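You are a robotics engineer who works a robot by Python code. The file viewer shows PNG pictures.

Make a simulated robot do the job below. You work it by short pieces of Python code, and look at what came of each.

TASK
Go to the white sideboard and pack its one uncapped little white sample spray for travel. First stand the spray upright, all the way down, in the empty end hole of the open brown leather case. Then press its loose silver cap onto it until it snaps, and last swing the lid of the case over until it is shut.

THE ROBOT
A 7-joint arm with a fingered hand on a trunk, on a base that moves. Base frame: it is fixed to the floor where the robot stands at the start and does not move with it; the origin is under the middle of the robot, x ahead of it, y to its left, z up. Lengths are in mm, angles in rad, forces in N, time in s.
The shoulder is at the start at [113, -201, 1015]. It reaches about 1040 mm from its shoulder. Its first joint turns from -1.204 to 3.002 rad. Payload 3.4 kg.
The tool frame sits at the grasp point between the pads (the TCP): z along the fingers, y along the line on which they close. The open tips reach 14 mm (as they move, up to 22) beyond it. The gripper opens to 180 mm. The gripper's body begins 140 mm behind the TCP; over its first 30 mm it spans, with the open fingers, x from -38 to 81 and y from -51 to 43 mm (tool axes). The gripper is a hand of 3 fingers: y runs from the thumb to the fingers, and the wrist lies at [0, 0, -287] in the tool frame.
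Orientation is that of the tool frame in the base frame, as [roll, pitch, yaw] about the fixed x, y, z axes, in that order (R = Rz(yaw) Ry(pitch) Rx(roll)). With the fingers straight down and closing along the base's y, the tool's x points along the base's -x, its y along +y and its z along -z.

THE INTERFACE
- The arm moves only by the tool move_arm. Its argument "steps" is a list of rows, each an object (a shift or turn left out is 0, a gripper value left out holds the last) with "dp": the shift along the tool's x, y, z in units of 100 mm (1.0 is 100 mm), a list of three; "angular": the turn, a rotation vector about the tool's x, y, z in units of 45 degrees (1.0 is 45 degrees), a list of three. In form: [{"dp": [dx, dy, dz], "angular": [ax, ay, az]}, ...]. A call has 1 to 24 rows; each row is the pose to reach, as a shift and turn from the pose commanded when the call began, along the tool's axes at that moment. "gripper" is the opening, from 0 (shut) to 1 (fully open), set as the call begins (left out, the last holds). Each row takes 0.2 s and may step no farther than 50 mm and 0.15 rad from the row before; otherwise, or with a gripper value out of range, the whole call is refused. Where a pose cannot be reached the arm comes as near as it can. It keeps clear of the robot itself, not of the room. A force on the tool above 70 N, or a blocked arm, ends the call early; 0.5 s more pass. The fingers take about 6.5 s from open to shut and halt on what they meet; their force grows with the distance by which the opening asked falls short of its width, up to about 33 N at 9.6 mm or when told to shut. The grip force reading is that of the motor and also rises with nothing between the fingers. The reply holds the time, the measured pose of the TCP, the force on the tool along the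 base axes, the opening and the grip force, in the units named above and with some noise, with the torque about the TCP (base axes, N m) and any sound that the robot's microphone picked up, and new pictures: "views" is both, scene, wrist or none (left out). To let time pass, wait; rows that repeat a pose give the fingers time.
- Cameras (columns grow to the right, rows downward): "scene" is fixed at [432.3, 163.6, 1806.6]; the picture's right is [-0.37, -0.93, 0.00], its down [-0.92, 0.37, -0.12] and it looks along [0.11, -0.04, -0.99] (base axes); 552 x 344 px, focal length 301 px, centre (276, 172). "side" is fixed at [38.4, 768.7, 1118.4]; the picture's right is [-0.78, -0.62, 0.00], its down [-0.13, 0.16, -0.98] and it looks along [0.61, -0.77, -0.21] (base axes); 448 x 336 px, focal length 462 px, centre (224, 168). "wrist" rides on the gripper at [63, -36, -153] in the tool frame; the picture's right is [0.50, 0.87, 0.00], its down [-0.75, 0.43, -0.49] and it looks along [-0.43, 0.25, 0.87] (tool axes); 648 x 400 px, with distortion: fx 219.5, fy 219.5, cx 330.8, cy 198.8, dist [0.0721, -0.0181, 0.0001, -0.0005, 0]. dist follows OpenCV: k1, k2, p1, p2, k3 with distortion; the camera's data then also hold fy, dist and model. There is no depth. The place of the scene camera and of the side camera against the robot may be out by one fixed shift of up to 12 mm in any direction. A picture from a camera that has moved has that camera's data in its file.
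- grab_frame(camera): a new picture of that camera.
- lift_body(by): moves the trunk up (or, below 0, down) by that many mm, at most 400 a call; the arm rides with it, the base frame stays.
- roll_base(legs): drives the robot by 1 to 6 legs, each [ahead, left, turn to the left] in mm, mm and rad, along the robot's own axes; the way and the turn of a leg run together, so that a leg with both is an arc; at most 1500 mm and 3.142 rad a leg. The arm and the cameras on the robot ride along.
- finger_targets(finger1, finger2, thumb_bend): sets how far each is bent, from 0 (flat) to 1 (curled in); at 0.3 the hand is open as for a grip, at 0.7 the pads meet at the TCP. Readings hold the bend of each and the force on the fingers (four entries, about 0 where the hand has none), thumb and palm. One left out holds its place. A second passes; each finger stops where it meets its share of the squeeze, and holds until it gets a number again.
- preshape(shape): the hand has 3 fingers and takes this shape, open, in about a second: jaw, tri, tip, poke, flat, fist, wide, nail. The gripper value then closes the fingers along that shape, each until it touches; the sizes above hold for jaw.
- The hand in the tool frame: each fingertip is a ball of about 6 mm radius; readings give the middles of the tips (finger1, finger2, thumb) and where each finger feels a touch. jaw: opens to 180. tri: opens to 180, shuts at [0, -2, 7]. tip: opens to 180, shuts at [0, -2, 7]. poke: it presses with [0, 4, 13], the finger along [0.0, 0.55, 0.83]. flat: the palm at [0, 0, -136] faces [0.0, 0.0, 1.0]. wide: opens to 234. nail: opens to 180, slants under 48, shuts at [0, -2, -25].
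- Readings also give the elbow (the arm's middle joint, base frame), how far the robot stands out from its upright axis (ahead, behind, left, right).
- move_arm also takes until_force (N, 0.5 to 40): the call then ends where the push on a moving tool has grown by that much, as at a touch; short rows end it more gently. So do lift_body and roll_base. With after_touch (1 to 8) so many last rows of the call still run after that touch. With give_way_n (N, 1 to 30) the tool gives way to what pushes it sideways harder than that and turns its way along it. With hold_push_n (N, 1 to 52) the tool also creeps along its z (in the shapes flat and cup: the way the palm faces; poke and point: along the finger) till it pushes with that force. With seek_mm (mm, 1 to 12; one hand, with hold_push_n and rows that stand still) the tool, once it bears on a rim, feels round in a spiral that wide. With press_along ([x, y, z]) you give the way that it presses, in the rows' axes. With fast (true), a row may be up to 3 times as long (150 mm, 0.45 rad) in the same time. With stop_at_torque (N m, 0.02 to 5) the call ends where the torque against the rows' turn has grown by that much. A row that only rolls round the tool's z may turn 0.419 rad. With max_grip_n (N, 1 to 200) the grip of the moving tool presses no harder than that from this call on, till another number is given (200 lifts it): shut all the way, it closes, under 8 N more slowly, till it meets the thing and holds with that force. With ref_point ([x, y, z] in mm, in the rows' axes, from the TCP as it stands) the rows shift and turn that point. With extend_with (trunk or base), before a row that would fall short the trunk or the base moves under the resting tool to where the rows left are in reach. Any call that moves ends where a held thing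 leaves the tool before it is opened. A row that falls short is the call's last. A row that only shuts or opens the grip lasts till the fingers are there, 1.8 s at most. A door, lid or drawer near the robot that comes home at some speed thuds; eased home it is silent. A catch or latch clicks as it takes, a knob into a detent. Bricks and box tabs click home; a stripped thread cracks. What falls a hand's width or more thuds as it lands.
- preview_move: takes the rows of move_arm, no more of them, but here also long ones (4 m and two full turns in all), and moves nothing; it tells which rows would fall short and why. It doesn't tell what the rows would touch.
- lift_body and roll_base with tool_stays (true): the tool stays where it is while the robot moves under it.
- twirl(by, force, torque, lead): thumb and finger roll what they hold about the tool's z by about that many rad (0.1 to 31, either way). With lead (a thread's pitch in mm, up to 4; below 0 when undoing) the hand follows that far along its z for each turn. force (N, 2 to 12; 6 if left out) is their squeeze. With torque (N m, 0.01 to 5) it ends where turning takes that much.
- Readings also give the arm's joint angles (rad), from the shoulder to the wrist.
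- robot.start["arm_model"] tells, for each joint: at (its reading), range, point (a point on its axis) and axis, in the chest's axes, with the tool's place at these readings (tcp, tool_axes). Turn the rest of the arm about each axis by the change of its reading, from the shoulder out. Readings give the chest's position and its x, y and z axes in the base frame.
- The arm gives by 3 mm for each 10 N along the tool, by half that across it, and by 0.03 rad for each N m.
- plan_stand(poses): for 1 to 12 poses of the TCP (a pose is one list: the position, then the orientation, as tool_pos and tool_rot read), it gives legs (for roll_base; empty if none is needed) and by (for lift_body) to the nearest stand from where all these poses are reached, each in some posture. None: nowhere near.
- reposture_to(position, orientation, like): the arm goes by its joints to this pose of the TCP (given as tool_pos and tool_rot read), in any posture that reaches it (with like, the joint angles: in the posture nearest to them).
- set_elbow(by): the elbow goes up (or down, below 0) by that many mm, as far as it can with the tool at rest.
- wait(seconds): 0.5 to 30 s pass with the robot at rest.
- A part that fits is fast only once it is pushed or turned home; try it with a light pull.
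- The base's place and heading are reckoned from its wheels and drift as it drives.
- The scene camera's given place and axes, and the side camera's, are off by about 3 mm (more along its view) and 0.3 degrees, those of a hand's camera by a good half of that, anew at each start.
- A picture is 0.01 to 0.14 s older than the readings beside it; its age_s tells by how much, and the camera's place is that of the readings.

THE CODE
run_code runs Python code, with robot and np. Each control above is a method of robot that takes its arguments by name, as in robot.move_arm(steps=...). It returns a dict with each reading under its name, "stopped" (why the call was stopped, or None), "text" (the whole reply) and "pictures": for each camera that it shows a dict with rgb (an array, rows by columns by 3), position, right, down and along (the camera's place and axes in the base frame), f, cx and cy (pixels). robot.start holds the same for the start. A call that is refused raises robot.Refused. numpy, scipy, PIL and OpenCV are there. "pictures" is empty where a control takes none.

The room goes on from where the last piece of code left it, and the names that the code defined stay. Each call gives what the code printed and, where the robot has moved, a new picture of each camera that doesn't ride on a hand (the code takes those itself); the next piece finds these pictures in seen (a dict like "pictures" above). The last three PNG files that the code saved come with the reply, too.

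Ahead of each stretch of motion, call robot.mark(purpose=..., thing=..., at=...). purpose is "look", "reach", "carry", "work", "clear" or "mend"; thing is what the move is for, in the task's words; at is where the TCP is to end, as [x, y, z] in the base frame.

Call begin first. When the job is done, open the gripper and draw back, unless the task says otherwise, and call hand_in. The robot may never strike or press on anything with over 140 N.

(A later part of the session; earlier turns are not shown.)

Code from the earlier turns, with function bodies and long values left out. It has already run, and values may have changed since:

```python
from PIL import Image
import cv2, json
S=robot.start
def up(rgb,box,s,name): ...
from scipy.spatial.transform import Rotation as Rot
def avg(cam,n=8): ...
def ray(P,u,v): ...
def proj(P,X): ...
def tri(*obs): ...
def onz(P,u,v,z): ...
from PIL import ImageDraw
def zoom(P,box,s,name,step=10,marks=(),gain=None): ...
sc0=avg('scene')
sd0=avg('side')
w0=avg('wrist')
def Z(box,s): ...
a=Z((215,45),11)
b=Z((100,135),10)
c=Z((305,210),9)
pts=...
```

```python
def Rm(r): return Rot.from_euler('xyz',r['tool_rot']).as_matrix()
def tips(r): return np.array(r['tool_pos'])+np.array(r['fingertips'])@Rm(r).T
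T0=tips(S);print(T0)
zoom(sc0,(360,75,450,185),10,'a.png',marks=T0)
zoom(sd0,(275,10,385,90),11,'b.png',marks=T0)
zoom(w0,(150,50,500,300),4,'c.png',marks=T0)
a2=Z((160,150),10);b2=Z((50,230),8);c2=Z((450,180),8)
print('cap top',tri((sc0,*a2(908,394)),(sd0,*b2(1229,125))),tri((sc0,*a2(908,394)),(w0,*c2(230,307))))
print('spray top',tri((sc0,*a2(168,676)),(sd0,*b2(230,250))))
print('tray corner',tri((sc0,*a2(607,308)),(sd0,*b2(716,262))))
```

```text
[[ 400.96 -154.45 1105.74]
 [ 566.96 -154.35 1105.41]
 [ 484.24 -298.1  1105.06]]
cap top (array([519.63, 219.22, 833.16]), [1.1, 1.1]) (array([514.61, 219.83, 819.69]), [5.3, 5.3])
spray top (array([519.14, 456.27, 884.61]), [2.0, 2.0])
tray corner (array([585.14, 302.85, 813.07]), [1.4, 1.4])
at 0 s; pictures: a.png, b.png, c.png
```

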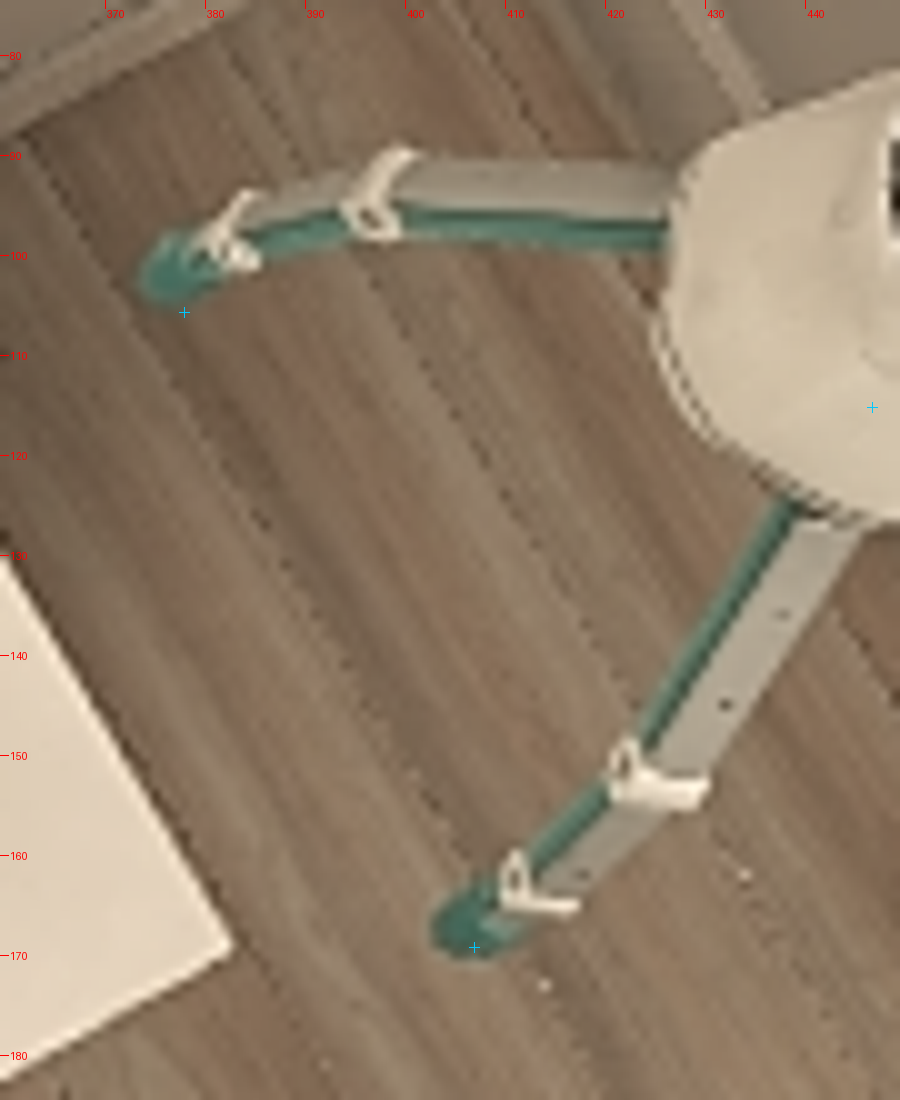

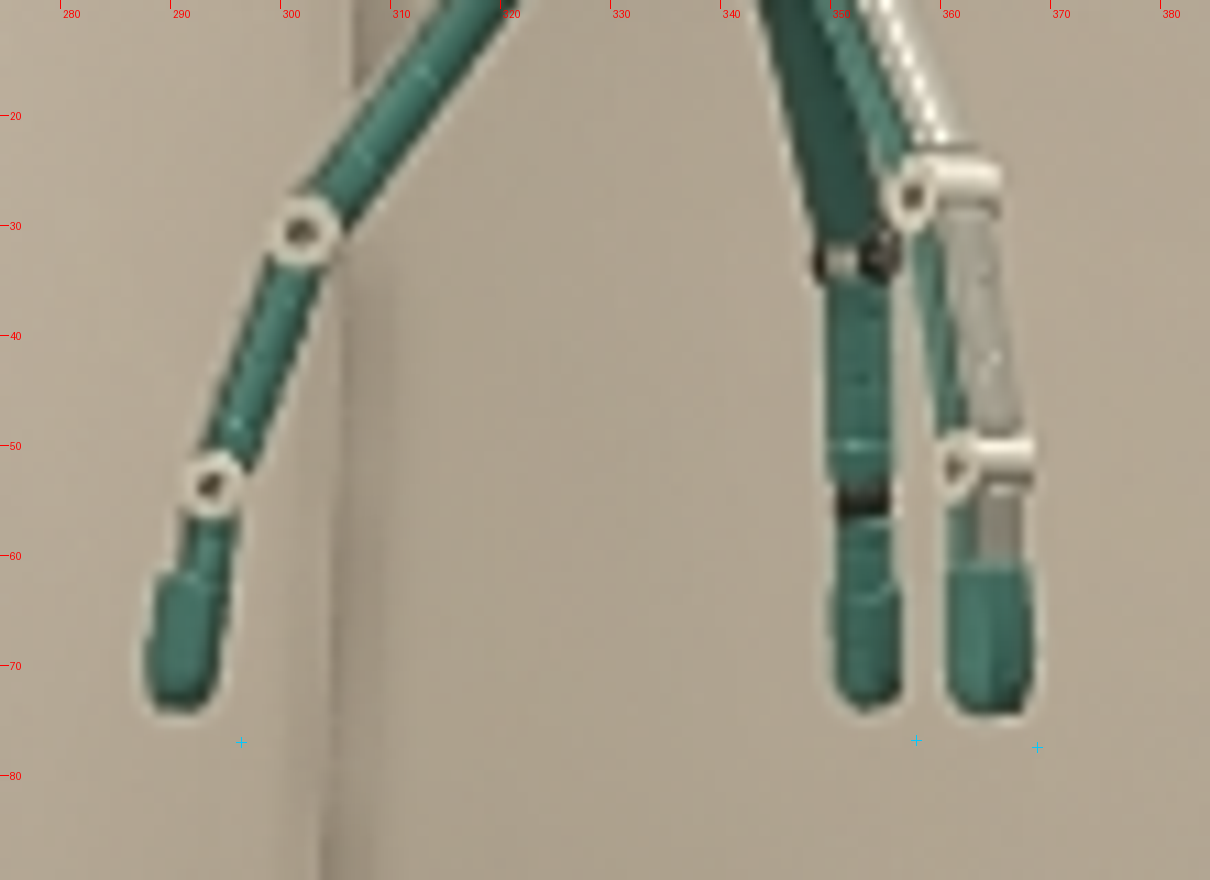

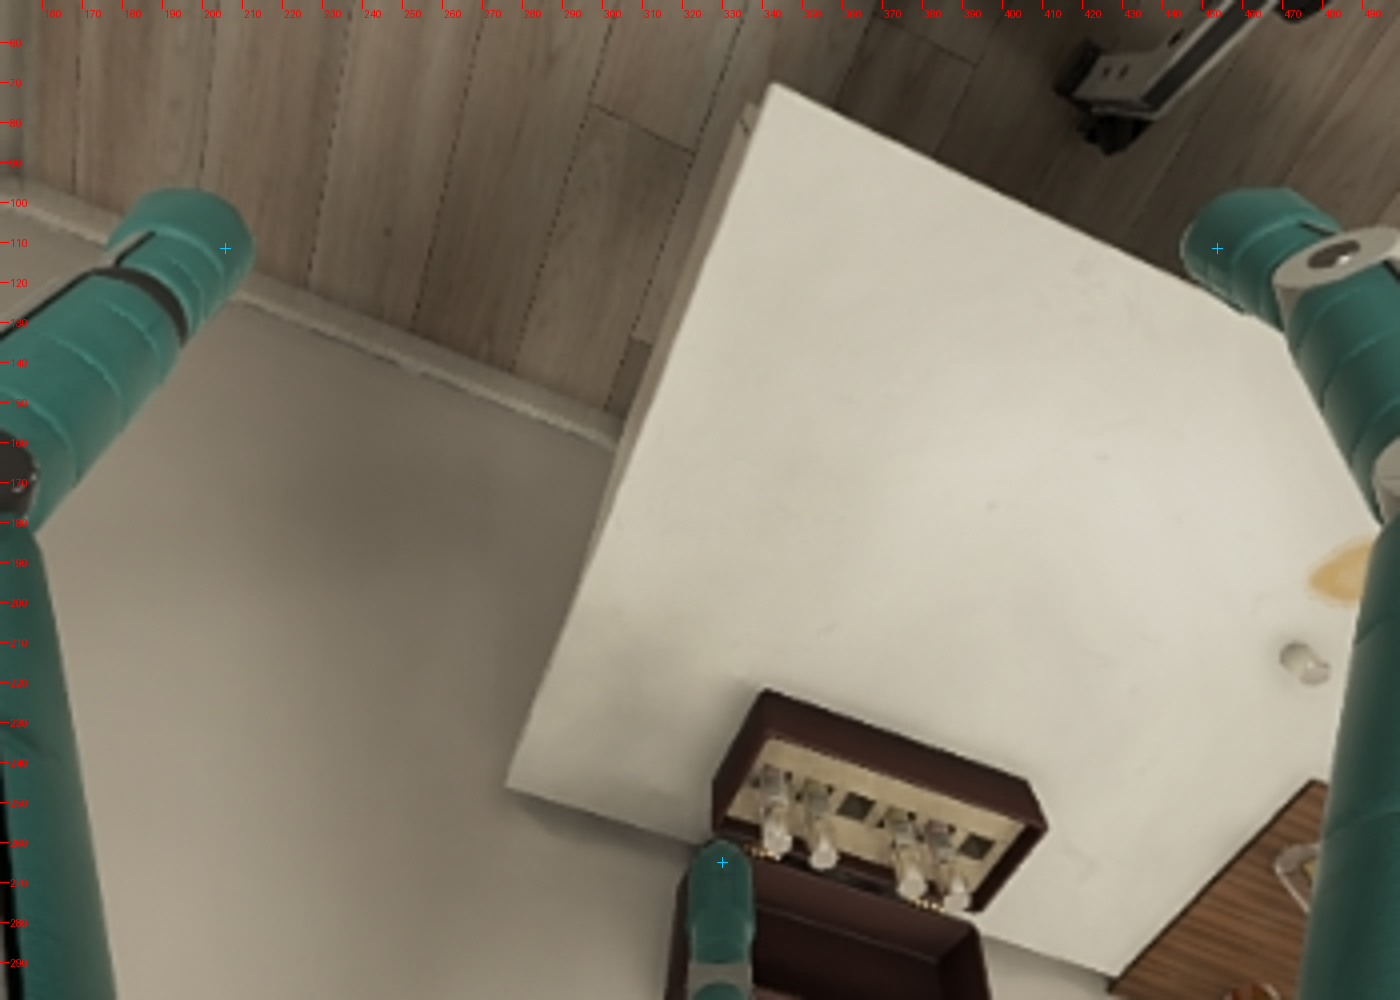

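```python
from scipy.optimize import least_squares
def corr(P,p):
    # p: shift(3) and rotvec(3) in camera's own axes
    Q=dict(P); A=np.array([P['right'],P['down'],P['along']]).T
    U,_,Vt=np.linalg.svd(A);A=U@Vt
    B=A@Rot.from_rotvec(p[3:6]).as_matrix()
    Q['position']=P['position']+A@p[:3];Q['right'],Q['down'],Q['along']=B.T
    return Q
a3=Z((360,75),10);b3=Z((275,10),11);c3=Z((150,50),4)
OBS=[] # (name, camkind, P, uv, sigma)
def add(name,kind,P,uv,s=0.5):
    if uv is not None: OBS.append((name,kind,P,np.array(uv,float),s))
for k,(p,q,r) in pts.items():
    add(k,'scene',sc0,p);add(k,'side',sd0,q);add(k,'wrist',w0,r)
add('cap top','scene',sc0,a2(908,394));add('cap top','side',sd0,b2(1229,125));add('cap top','wrist',w0,c2(230,307))
add('spray top','scene',sc0,a2(168,676),1);add('spray top','side',sd0,b2(230,250))
add('tray FR','scene',sc0,a2(607,308));add('tray FR','side',sd0,b2(716,262));add('tray FR','wrist',w0,c2(228,520))
add('tab FR','scene',sc0,a3(234,946));add('tab FR','wrist',w0,c3(773,82));add('tab FR','side',sd0,(363,210),1)
add('tab BR','scene',sc0,a(1118,152));add('tab BR','wrist',w0,c3(505,786))
FIX={'t1':T0[0],'t2':T0[1],'th':T0[2]}
add('t1','scene',sc0,a3(462,932),.7);add('t2','scene',sc0,a3(168,275),.7)
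add('t1','side',sd0,b3(989,680));add('t2','side',sd0,b3(181,680));add('th','side',sd0,b3(867,681))
CAL={k:np.zeros(6) for k in('scene','side','wrist')}
def bundle(show=True):
    names=sorted({o[0] for o in OBS if o[0] not in FIX})
    X0=[tri(*[(o[2],*o[3]) for o in OBS if o[0]==n])[0] for n in names]
    pri={'scene':[7,7,8,.006,.006,.006],'side':[7,7,8,.006,.006,.006],'wrist':[1.5,1.5,2,.004,.004,.003]}
    ks=list(CAL)
    def f(x):
        c={k:x[6*i:6*i+6] for i,k in enumerate(ks)}
        X=dict(zip(names,x[18:].reshape(-1,3)));X.update(FIX)
        r=[c[k]/pri[k] for k in ks];cache={}
        for n,k,P,uv,s in OBS:
            if id(P) not in cache: cache[id(P)]=corr(P,c[k])
            r.append((proj(cache[id(P)],X[n])-uv)/s)
        return np.concatenate(r)
    sol=least_squares(f,np.r_[np.zeros(18),np.ravel(X0)],x_scale='jac')
    cov=np.linalg.inv(sol.jac.T@sol.jac);sd=np.sqrt(np.diag(cov))
    for i,k in enumerate(ks):
        CAL[k]=sol.x[6*i:6*i+6];print(k,CAL[k][:3],np.degrees(CAL[k][3:]),sd[6*i:6*i+3])
    X=dict(zip(names,sol.x[18:].reshape(-1,3)))
    res=sol.fun[18:].reshape(-1,2)
    if show:
        for i,n in enumerate(names): print(n,X[n],sd[18+3*i:21+3*i],round(max(np.abs(res[j]).max() for j,o in enumerate(OBS) if o[0]==n),1))
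    print('rms',np.sqrt(np.mean(res**2)))
    return X
X=bundle()
SD=corr(sd0,CAL['side']);SC=corr(sc0,CAL['scene'])
def zat(P,u,v,xy):
    o,d=ray(P,u,v);t=(np.array(xy[:2])-o[:2])@d[:2]/(d[:2]@d[:2]);return o+t*d
sp=X['spray top']
for n,p in dict(top=(230,250),collar=(235,320),shoulder=(238,368),bottom=(258,715),L=(184,430),R=(296,430),cl=(198,345),cr=(274,345),nl=(206,280),nr=(258,280)).items(): print(n,zat(SD,*b2(*p),sp))
for n,p in dict(top=(1229,125),bottom=(1229,235),L=(1187,190),R=(1272,190)).items(): print('cap',n,zat(SD,*b2(*p),X['cap top']))
for n,p,q in [('white bottle',a2(366,172),(94,213)),('black bottle',a2(192,342),(67,227.5))]: print(n,tri((SC,*p),(SD,*q)))
```

```text
scene [4.38 3.35 5.54] [-0.23  0.09 -0.09] [3.68 3.27 3.65]
side [7.23 7.71 7.45] [-0.17  0.27  0.09] [3.41 3.81 4.82]
wrist [-0.28  0.24  1.57] [-0.06 -0.02  0.07] [1.32 1.29 1.45]
BL top [755.48 153.22 846.78] [2.31 2.21 2.45] 0.8
FL bottom [670.76 142.52 802.58] [2.06 2.19 2.47] 0.4
FL top [671.05 142.5  846.46] [1.98 2.13 2.29] 0.6
FR bottom [695.88 -51.68 801.82] [2.   1.9  2.36] 1.1
FR top [696.13 -52.45 844.62] [2.19 2.25 2.35] 0.2
cap top [510.38 214.92 824.79] [1.74 2.37 2.28] 0.5
cap2 [719.57  94.86 888.05] [2.03 1.98 2.16] 0.7
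cap3 [723.13  64.98 888.47] [2.01 1.92 2.13] 0.2
cap5 [731.65   7.32 886.84] [2.   1.82 2.11] 0.5
cap6 [735.13 -21.54 887.39] [2.   1.79 2.09] 0.2
clasp [794.95  59.34 946.82] [2.22 1.89 2.07] 0.3
hole1 [716.52 124.98 832.69] [2.49 2.48 3.4 ] 0.3
hole4 [726.97  36.25 833.33] [2.1  1.96 2.33] 0.2
lid rimL [776.33 156.32 934.65] [2.25 2.13 2.18] 0.3
lid rimR [799.81 -38.21 935.33] [2.45 2.12 2.24] 0.9
lid topL [824.91 162.05 927.71] [2.48 2.19 2.31] 0.6
lid topR [849.47 -31.57 927.65] [2.92 2.   2.86] 0.0
spray top [509.4  451.67 878.08] [3.22 3.55 2.87] 0.1
tab BR [ 853.22 -162.01  801.19] [3.61 2.18 4.46] 0.6
tab FR [ 409.6  -219.69  799.13] [1.47 1.72 2.79] 0.3
tray FR [574.69 298.73 805.98] [2.04 2.64 2.57] 0.5
rms 0.3712379468804447
top [509.4  451.67 878.08]
collar [509.4  451.67 866.46]
shoulder [509.43 451.72 858.45]
bottom [509.81 452.3  799.15]
L [514.02 459.   849.43]
R [504.99 445.09 846.82]
cl [512.46 456.47 863.16]
cr [506.35 447.08 861.5 ]
nl [511.47 454.89 873.67]
nr [507.3  448.49 872.59]
cap top [510.46 214.99 825.01]
cap bottom [510.64 215.15 800.7 ]
cap L [517.07 220.89 810.91]
cap R [503.76 209.3  810.54]
white bottle (array([628.98, 340.5 , 888.79]), [0.7, 0.7])
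black bottle (array([599.81, 407.4 , 889.52]), [0.2, 0.2])
at 0 s; pictures: none, as the robot has not moved
```

```python
th=np.radians(7.4);U=np.array([np.cos(th),np.sin(th),0]);V=np.array([-np.sin(th),np.cos(th),0])
zoom(sc0,(120,180,440,344),4,'a.png',step=20)
zoom(sc0,(300,20,450,130),7,'b.png')
def Rdown(deg): return Rot.from_euler('z',deg,degrees=True).as_matrix()@np.diag([-1.,1,-1])
def eul(R): return Rot.from_matrix(R).as_euler('xyz')
def row(p0,R0,p,R): return {'dp':(R0.T@(np.array(p)-p0)/100).tolist(),'angular':(Rot.from_matrix(R0.T@R).as_rotvec()/(np.pi/4)).tolist()}
p0=np.array(S['tool_pos']);R0=Rm(S)
for yaw in(-56,64):
    poses=[[509,452,860],[509,452,980],[716,125,863],[716,125,980],[510,215,820],[830,60,960]]
    print(yaw,robot.plan_stand(poses=[list(p)+eul(Rdown(yaw)).tolist() for p in poses])['text'])
    for bx,by,bh in[(0,0,0),(-30,300,7.4)]:
        Rb=Rot.from_euler('z',bh,degrees=True).as_matrix()
        rows=[row(p0,R0,Rb.T@(np.array(p)-[bx,by,0]),Rb.T@Rdown(yaw)) for p in poses]
        r=robot.preview_move(steps=rows);print((bx,by,bh),r)
```

```text
-56 legs: [[75.0, 150.0, 0.0], [0.0, 0.0, 0.262]]
by: 0.0
(0, 0, 0) {'stopped': None, 'text': 'would fall short: row 1, 2, 3, 4, 5, 6 (row 1: joint 1, 7 at its end (1 is at the shoulder); short by 221.0 mm and 0.314 rad; no clear posture reaches the last pose from here; it does with the base 200.0 mm ahead and 0.0 to the left; it does with the tool turned by [0.297, -0.436, 0.0] rad about the base axes; with extend_with the robot looks for a place from which the rows are in reach)\nfingertips at the last pose, as now bent (base frame): [[823.0, 157.0, 954.0], [916.0, 19.0, 955.0], [750.0, 8.0, 954.0]]', 'would fall short': 'row 1, 2, 3, 4, 5, 6 (row 1: joint 1, 7 at its end (1 is at the shoulder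); short by 221.0 mm and 0.314 rad; no clear posture reaches the last pose from here; it does with the base 200.0 mm ahead and 0.0 to the left; it does with the tool turned by [0.297, -0.436, 0.0] rad about the base axes; with extend_with the robot looks for a place from which the rows are in reach)', 'fingertips at the last pose, as now bent (base frame)': [[823.0, 157.0, 954.0], [916.0, 19.0, 955.0], [750.0, 8.0, 954.0]], 'pictures': {}}
(-30, 300, 7.4) {'stopped': None, 'text': 'would fall short: row 1, 2, 3, 5, 6 (row 1: joint 1, 7 at its end (1 is at the shoulder); short by 152.0 mm and 0.454 rad; the last pose is in reach with the trunk moved by -50.0 mm; with extend_with the robot looks for a place from which the rows are in reach)\nfingertips at the last pose, as now bent (base frame): [[827.0, -252.0, 954.0], [901.0, -400.0, 954.0], [735.0, -391.0, 954.0]]', 'would fall short': 'row 1, 2, 3, 5, 6 (row 1: joint 1, 7 at its end (1 is at the shoulder); short by 152.0 mm and 0.454 rad; the last pose is in reach with the trunk moved by -50.0 mm; with extend_with the robot looks for a place from which the rows are in reach)', 'fingertips at the last pose, as now bent (base frame)': [[827.0, -252.0, 954.0], [901.0, -400.0, 954.0], [735.0, -391.0, 954.0]], 'pictures': {}}
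64 legs: [[75.0, 150.0, 0.0], [0.0, 0.0, 0.262]]
by: 0.0
(0, 0, 0) {'stopped': None, 'text': 'would fall short: row 1, 2, 3, 6 (row 1: joint 2 at its end (1 is at the shoulder); short by 140.0 mm and 0.227 rad; no clear posture reaches the last pose from here; it does with the base 200.0 mm ahead and 0.0 to the left; it does with the tool turned by [-0.227, -0.471, 0.0] rad about the base axes; with extend_with the robot looks for a place from which the rows are in reach)\nfingertips at the last pose, as now bent (base frame): [[750.0, 8.0, 954.0], [823.0, 157.0, 954.0], [916.0, 19.0, 955.0]]', 'would fall short': 'row 1, 2, 3, 6 (row 1: joint 2 at its end (1 is at the shoulder); short by 140.0 mm and 0.227 rad; no clear posture reaches the last pose from here; it does with the base 200.0 mm ahead and 0.0 to the left; it does with the tool turned by [-0.227, -0.471, 0.0] rad about the base axes; with extend_with the robot looks for a place from which the rows are in reach)', 'fingertips at the last pose, as now bent (base frame)': [[750.0, 8.0, 954.0], [823.0, 157.0, 954.0], [916.0, 19.0, 955.0]], 'pictures': {}}
(-30, 300, 7.4) {'stopped': None, 'text': 'would fall short: row 6 (row 6: joint 4 at its end (1 is at the shoulder); short by 12.0 mm and 0.0 rad; the last pose is in reach with the trunk moved by -50.0 mm; with extend_with the robot looks for a place from which the rows are in reach)\nfingertips at the last pose, as now bent (base frame): [[735.0, -390.0, 954.0], [827.0, -252.0, 954.0], [901.0, -400.0, 954.0]]', 'would fall short': 'row 6 (row 6: joint 4 at its end (1 is at the shoulder); short by 12.0 mm and 0.0 rad; the last pose is in reach with the trunk moved by -50.0 mm; with extend_with the robot looks for a place from which the rows are in reach)', 'fingertips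 at the last pose, as now bent (base frame)': [[735.0, -390.0, 954.0], [827.0, -252.0, 954.0], [901.0, -400.0, 954.0]], 'pictures': {}}
at 0 s; pictures: scene, side, a.png, b.png
```

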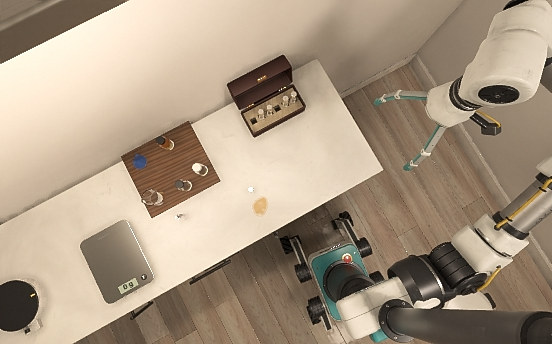

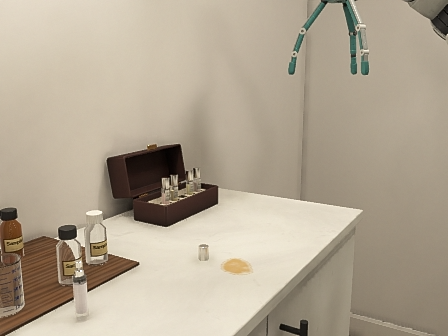

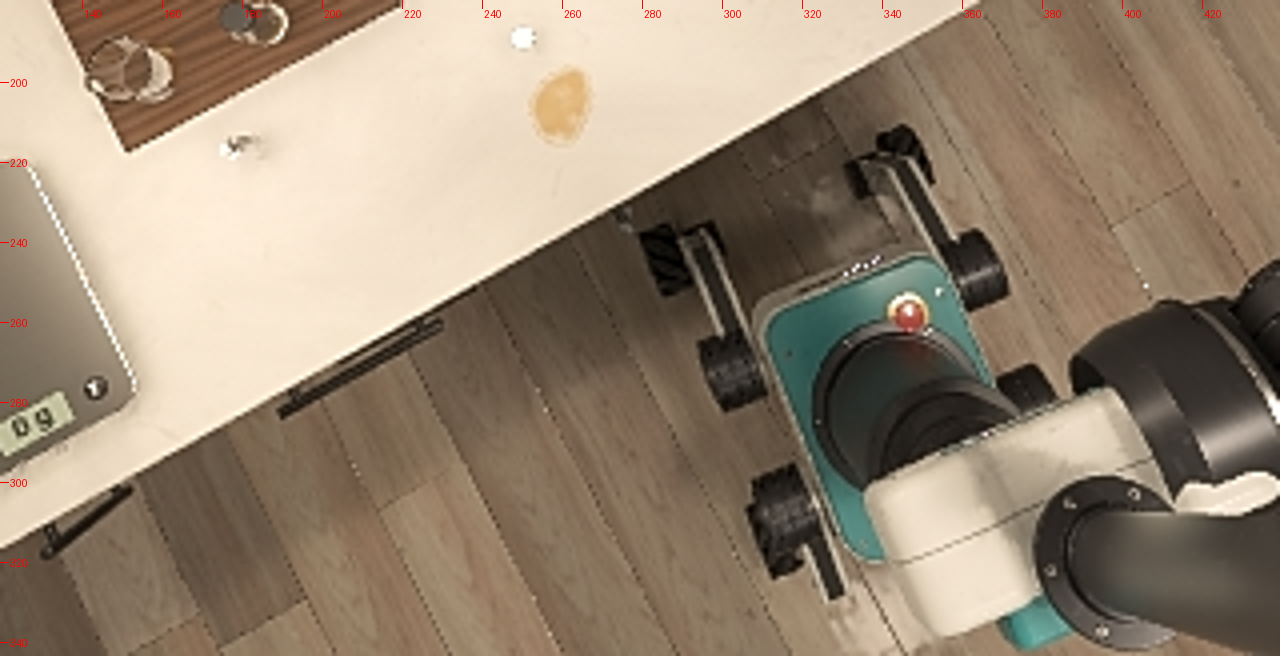

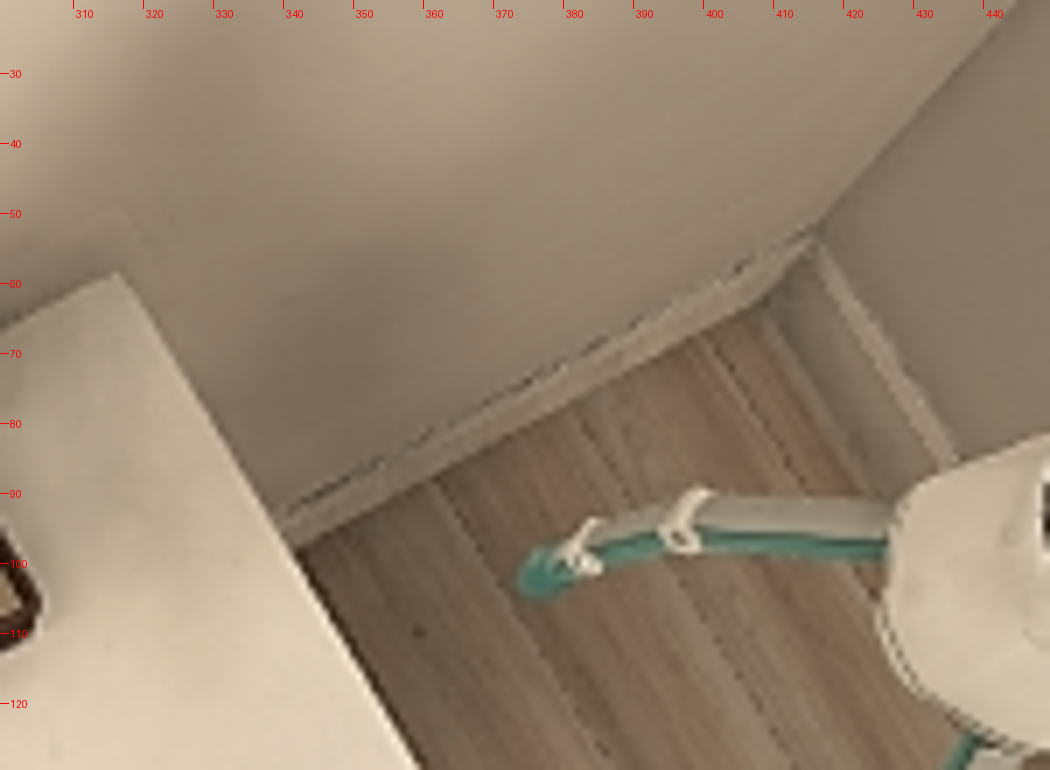

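```python
def uv(X): X=np.array(X);return np.array([X@U,X@V,X[2]])
zb=Z((300,20),7);za=Z((120,180),4)
for p in[(296,553),(750,305)]: print('skirting',uv(onz(SC,*zb(*p),0)))
W0=corr(w0,CAL['wrist'])
for p in[(615,438),(240,285)]: print('skirting w',uv(onz(W0,*c3(*p),0)))
for p in[(645,228),(715,222),(905,125),(850,160)]: print('wheel',onz(SC,*za(*p),50),uv(onz(SC,*za(*p),50)))
for p in[(280,415),(440,327)]: print('handle',uv(onz(SC,*za(*p),700)))
for k in X: print(k,uv(X[k]))
AM=S['arm_model'];q0=np.array(AM['at']);PT=np.array(AM['point']);AX=np.array(AM['axis']);RG=np.array(AM['range'])
def fk(q,Cp,CR):
    R=np.eye(3);t=np.zeros(3);js=[]
    for i in range(7):
        js.append(Cp+CR@(R@PT[i]+t))
        Ri=Rot.from_rotvec(AX[i]/np.linalg.norm(AX[i])*(q[i]-q0[i])).as_matrix()
        t=R@(PT[i]-Ri@PT[i])+t;R=R@Ri
    return Cp+CR@(R@np.array(AM['tcp'])+t),CR@R@np.array(AM['tool_axes']).T,js
Cp0=np.array(S['chest position']);CR0=np.array(S['chest axes']).T
print(fk(q0,Cp0,CR0)[:2])
def ik(p,R,Cp,CR,qi):
    def f(q):
        a,B,_=fk(q,Cp,CR)
        return np.r_[a-p,300*Rot.from_matrix(R.T@B).as_rotvec(),1.0*(q-qi)]
    s=least_squares(f,np.clip(qi,RG[:,0]+1e-3,RG[:,1]-1e-3),bounds=(RG[:,0],RG[:,1]))
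    return s.x,np.linalg.norm(s.fun[:6])
for bx,by,bh in[(0,330,7.4),(0,400,7.4),(0,330,20)]:
  for yaw in(64,184,-56):
    Rb=Rot.from_euler('z',bh,degrees=True).as_matrix();Cp=Rb@Cp0+[bx,by,0];CR=Rb@CR0
    q=q0.copy();pa,Ra,_=fk(q,Cp,CR);ya=bh
    print((bx,by,bh),yaw)
    for p in [[509,452,980],[509,452,860],[716,125,960],[716,125,863],[510,215,820],[810,60,950]]:
        for t in np.linspace(0,1,6)[1:]:
            q,e=ik(pa+(np.array(p)-pa)*t,Rdown(ya+(yaw-ya)*t),Cp,CR,q)
        pa=np.array(p,float);ya=yaw
        print('   ',p,q,round(e,1))
```

```text
skirting [ 824.79 -577.16    0.  ]
skirting [  825.08 -1050.2      0.  ]
skirting w [ 860.16 -271.46    0.  ]
skirting w [ 853.7  -803.04    0.  ]
wheel [258.05 195.9   50.  ] [281.13 161.03  50.  ]
wheel [228.83  99.9   50.  ] [239.79  69.6   50.  ]
wheel [ 254.63 -206.49   50.  ] [ 225.91 -237.57   50.  ]
wheel [ 238.05 -113.38   50.  ] [ 221.46 -143.09   50.  ]
handle [357.44 500.07 700.  ]
handle [355.37 341.28 700.  ]
BL top [768.92  54.64 846.78]
FL bottom [683.53  54.95 802.58]
FL top [683.82  54.89 846.46]
FR bottom [ 683.43 -140.88  801.82]
FR top [ 683.58 -141.67  844.62]
cap top [533.8  147.39 824.79]
cap2 [725.79   1.39 888.05]
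cap3 [725.47 -28.69 888.47]
cap5 [726.5  -86.97 886.84]
cap6 [ 726.24 -116.04  887.39]
clasp [795.97 -43.54 946.82]
hole1 [726.64  31.65 832.69]
hole4 [725.58 -57.68 833.33]
lid rimL [790.    55.03 934.65]
lid rimR [ 788.23 -140.91  935.33]
lid topL [838.91  54.46 927.71]
lid topR [ 838.32 -140.71  927.65]
spray top [563.33 382.3  878.08]
tab BR [ 825.25 -270.55  801.19]
tab FR [ 377.89 -270.61  799.13]
tray FR [608.38 222.22 805.98]
(array([ 479.96, -196.82, 1115.72]), array([[-1., -0.,  0.],
       [-0.,  1., -0.],
       [-0., -0., -1.]]))
(0, 330, 7.4) 64
    [509, 452, 980] [ 2.45  0.31 -1.66  1.52 -1.04  1.68  1.8 ] 0.0
    [509, 452, 860] [ 2.31  0.33 -1.75  1.68 -1.18  1.49  1.87] 0.0
    [716, 125, 960] [ 2.39  0.78 -1.82  1.15 -1.29  1.82  0.94] 0.0
    [716, 125, 863] [ 2.27  0.85 -1.85  1.29 -1.33  1.66  0.99] 0.0
    [510, 215, 820] [ 2.31  0.98 -1.83  2.04 -1.32  1.55  1.61] 0.0
    [810, 60, 950] [ 2.3   0.6  -1.87  0.57 -1.34  1.82  0.54] 0.0
(0, 330, 7.4) 184
    [509, 452, 980] [ 2.26  0.29 -1.41  1.51 -1.22  1.85 -0.22] 0.0
    [509, 452, 860] [ 2.11  0.33 -1.5   1.66 -1.35  1.69 -0.16] 0.0
    [716, 125, 960] [ 2.23  0.79 -1.51  1.14 -1.47  1.94 -1.13] 0.0
    [716, 125, 863] [ 2.09  0.86 -1.54  1.28 -1.5   1.79 -1.08] 0.0
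    [510, 215, 820] [ 2.06  0.99 -1.52  2.03 -1.4   1.7  -0.45] 0.0
    [810, 60, 950] [ 2.22  0.6  -1.59  0.56 -1.57  1.89 -1.55] 0.0
(0, 330, 7.4) -56
    [509, 452, 980] [ 2.97  0.07 -2.57  1.51 -0.21  1.31  3.  ] 85.9
    [509, 452, 860] [ 2.84  0.1  -2.57  1.69 -0.28  1.03  3.  ] 100.7
    [716, 125, 960] [ 2.76  0.62 -2.57  1.2  -0.81  1.52  2.88] 0.0
    [716, 125, 863] [ 2.65  0.68 -2.57  1.32 -0.89  1.34  2.95] 0.0
    [510, 215, 820] [ 2.76  0.81 -2.57  1.82 -0.87  1.25  3.  ] 100.0
    [810, 60, 950] [ 2.48  0.51 -2.55  0.62 -0.76  1.65  2.56] 0.0
(0, 400, 7.4) 64
    [509, 452, 980] [ 2.46  0.49 -1.66  1.66 -1.05  1.7   1.76] 0.0
    [509, 452, 860] [ 2.31  0.52 -1.75  1.81 -1.21  1.52  1.84] 0.0
    [716, 125, 960] [ 2.4   0.88 -1.82  1.12 -1.35  1.85  0.81] 0.0
    [716, 125, 863] [ 2.28  0.95 -1.85  1.25 -1.37  1.69  0.86] 0.0
    [510, 215, 820] [ 2.33  1.17 -1.84  2.05 -1.36  1.62  1.45] 0.0
    [810, 60, 950] [ 2.29  0.63 -1.87  0.44 -1.39  1.84  0.37] 0.0
(0, 400, 7.4) 184
    [509, 452, 980] [ 2.26  0.47 -1.39  1.64 -1.2   1.88 -0.24] 0.0
    [509, 452, 860] [ 2.09  0.51 -1.48  1.8  -1.35  1.71 -0.2 ] 0.0
    [716, 125, 960] [ 2.23  0.88 -1.5   1.11 -1.52  1.97 -1.27] 0.0
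    [716, 125, 863] [ 2.09  0.96 -1.52  1.25 -1.53  1.81 -1.22] 0.0
    [510, 215, 820] [ 2.05  1.17 -1.51  2.05 -1.42  1.73 -0.62] 0.0
    [810, 60, 950] [ 2.23  0.64 -1.58  0.44 -1.63  1.9  -1.72] 0.0
(0, 400, 7.4) -56
    [509, 452, 980] [ 2.97  0.23 -2.57  1.57 -0.34  1.35  3.  ] 87.4
    [509, 452, 860] [ 2.82  0.28 -2.57  1.72 -0.43  1.1   3.  ] 105.1
    [716, 125, 960] [ 2.77  0.73 -2.57  1.16 -0.89  1.57  2.78] 0.0
    [716, 125, 863] [ 2.67  0.8  -2.57  1.29 -0.96  1.4   2.85] 0.0
    [510, 215, 820] [ 2.82  1.04 -2.57  1.85 -1.04  1.37  3.  ] 84.0
    [810, 60, 950] [ 2.44  0.58 -2.52  0.49 -0.82  1.71  2.42] 0.0
(0, 330, 20) 64
    [509, 452, 980] [ 2.48  0.59 -1.71  1.69 -1.06  1.71  1.9 ] 0.0
    [509, 452, 860] [ 2.34  0.63 -1.79  1.84 -1.21  1.52  1.97] 0.0
    [716, 125, 960] [ 2.49  1.11 -1.83  1.29 -1.39  1.92  0.98] 0.0
    [716, 125, 863] [ 2.37  1.19 -1.88  1.43 -1.42  1.74  1.02] 0.0
    [510, 215, 820] [ 2.39  1.32 -1.87  2.16 -1.36  1.66  1.63] 0.0
    [810, 60, 950] [ 2.41  0.97 -1.88  0.8  -1.45  1.87  0.61] 0.0
(0, 330, 20) 184
    [509, 452, 980] [ 2.28  0.58 -1.43  1.67 -1.19  1.88 -0.11] 0.0
    [509, 452, 860] [ 2.11  0.63 -1.51  1.84 -1.34  1.71 -0.07] 0.0
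    [716, 125, 960] [ 2.3   1.12 -1.54  1.29 -1.5   2.01 -1.1 ] 0.0
    [716, 125, 863] [ 2.16  1.2  -1.58  1.42 -1.51  1.82 -1.06] 0.0
    [510, 215, 820] [ 2.13  1.33 -1.58  2.16 -1.39  1.73 -0.45] 0.0
    [810, 60, 950] [ 2.29  0.98 -1.6   0.8  -1.62  1.94 -1.48] 0.0
(0, 330, 20) -56
    [509, 452, 980] [ 2.94  0.36 -2.57  1.52 -0.42  1.43  3.  ] 137.3
    [509, 452, 860] [ 2.73  0.45 -2.57  1.62 -0.5   1.2   3.  ] 151.3
    [716, 125, 960] [ 2.93  0.97 -2.57  1.32 -1.07  1.65  2.99] 0.0
    [716, 125, 863] [ 2.8   1.05 -2.57  1.41 -1.13  1.51  3.  ] 9.0
    [510, 215, 820] [ 2.87  1.28 -2.57  1.83 -1.12  1.51  3.  ] 130.9
    [810, 60, 950] [ 2.67  0.87 -2.53  0.83 -1.02  1.68  2.65] 0.0
at 0 s; pictures: none, as the robot has not moved
```

```python
robot.mark(purpose='reach',thing='uncapped white sample spray',at=[506,182,1112])
r=robot.roll_base(legs=[[15,320,0.126]])
print(r['text'])
print({a:b for a,b in r['pictures']['scene'].items() if a!='rgb'})
w1=avg('wrist');sc1=avg('scene');sd1=avg('side')
print({a:b for a,b in sd1.items() if a!='rgb'})
r1=r
zoom(w1,(0,0,648,400),2,'a.png',step=50)
```

```text
time: 2.7
tool_pos: [500.2, 171.4, 1112.1]
tool_rot: [3.139, -0.001, -3.015]
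force: [0.2, 0.1, -0.1]
ft_torque: [-0.01, 0.01, 0.01]
width: 180.0
finger_force: 0.0
shape: jaw
bend: [0.3, 0.3, 0.3]
finger forces: [0.0, 0.0, 0.1, 0.1, 0.0, 0.0]
fingertips: [[83.0, 47.9, 6.9], [-83.0, 47.9, 6.9], [-0.2, -95.8, 7.5]]
joint angles: [2.775, 0.808, -1.768, 1.571, -0.942, 2.011, 2.414]
elbow: [348.7, -105.1, 1233.5]
trunk travel left (down, up): [-127.0, 415.0]
robot x, y, heading: [-6.6, 310.5, 0.118]
stands out: [591.0, 261.0, 256.0, 541.0]
chest position: [93.4, 319.0, 1019.3]
chest axes: [[0.9409, 0.1192, -0.3171], [-0.1242, 0.9922, 0.0043], [0.3151, 0.0353, 0.9484]]
{'position': array([ 432.3,  163.6, 1806.6]), 'right': array([-0.37, -0.93,  0.  ]), 'down': array([-0.92,  0.37, -0.12]), 'along': array([ 0.11, -0.04, -0.99]), 'f': 301.3, 'cx': 276.0, 'cy': 172.0, 'age_s': 0.032}
{'position': array([  38.4,  768.7, 1118.4]), 'right': array([-0.78, -0.62,  0.  ]), 'down': array([-0.13,  0.16, -0.98]), 'along': array([ 0.61, -0.77, -0.21]), 'f': 461.6, 'cx': 224.0, 'cy': 168.0, 'age_s': 0.024}
at 3 s; pictures: scene, side, a.png
```

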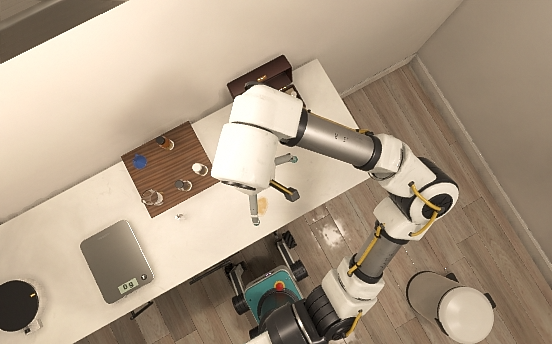

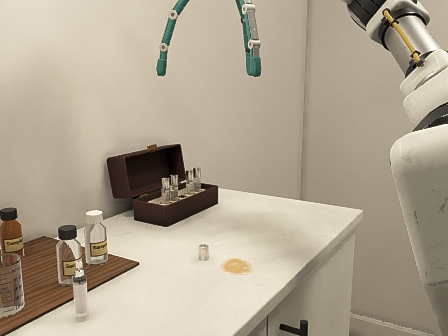

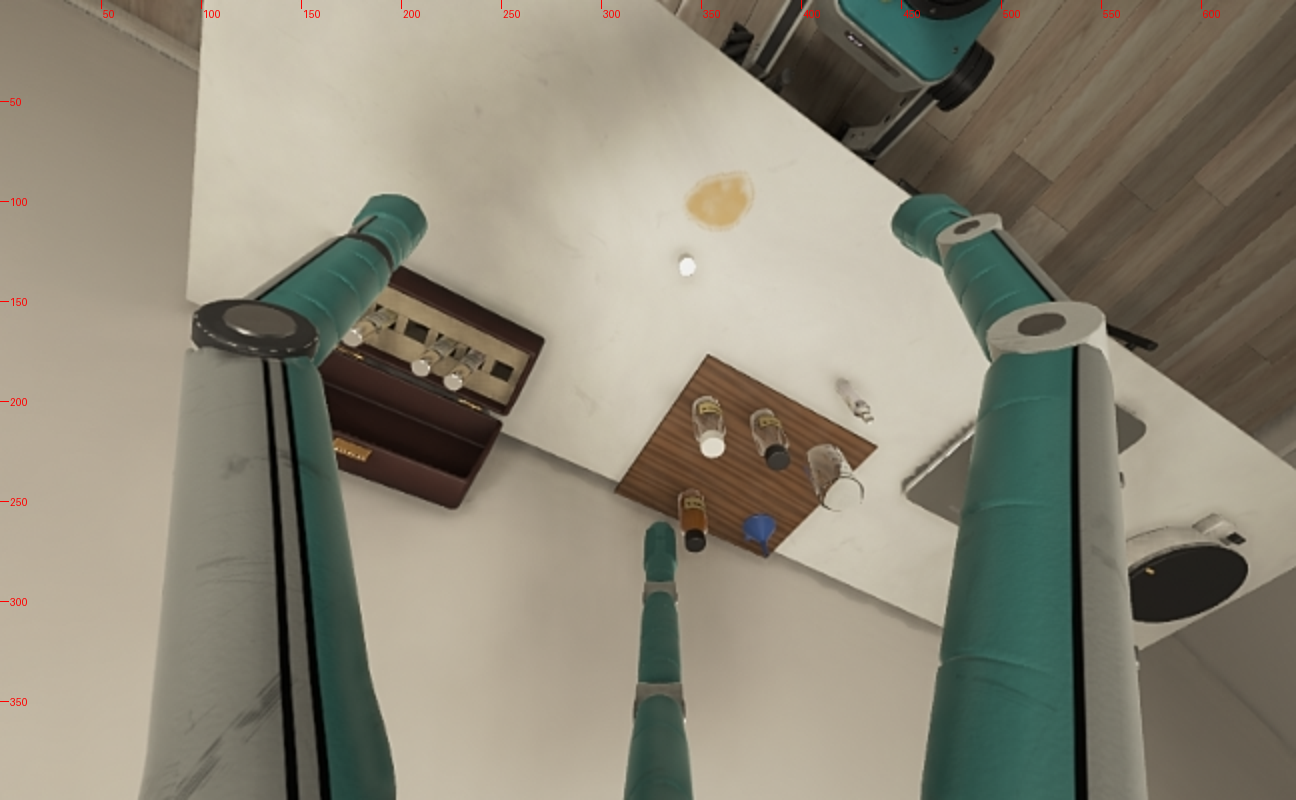

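```python
W1=corr(w1,CAL['wrist'])
zoom(W1,(155,120,295,265),8,'a.png',marks=list(X.values()))
zoom(W1,(300,110,450,260),8,'b.png',marks=list(X.values()))
T1=tips(r1);print(T1)
zoom(corr(sd1,CAL['side']),(145,0,275,90),10,'c.png',marks=T1)
```

```text
[[ 411.81  208.45 1105.41]
 [ 576.48  229.41 1105.24]
 [ 512.48   76.41 1104.35]]
at 3 s; pictures: a.png, b.png, c.png
```

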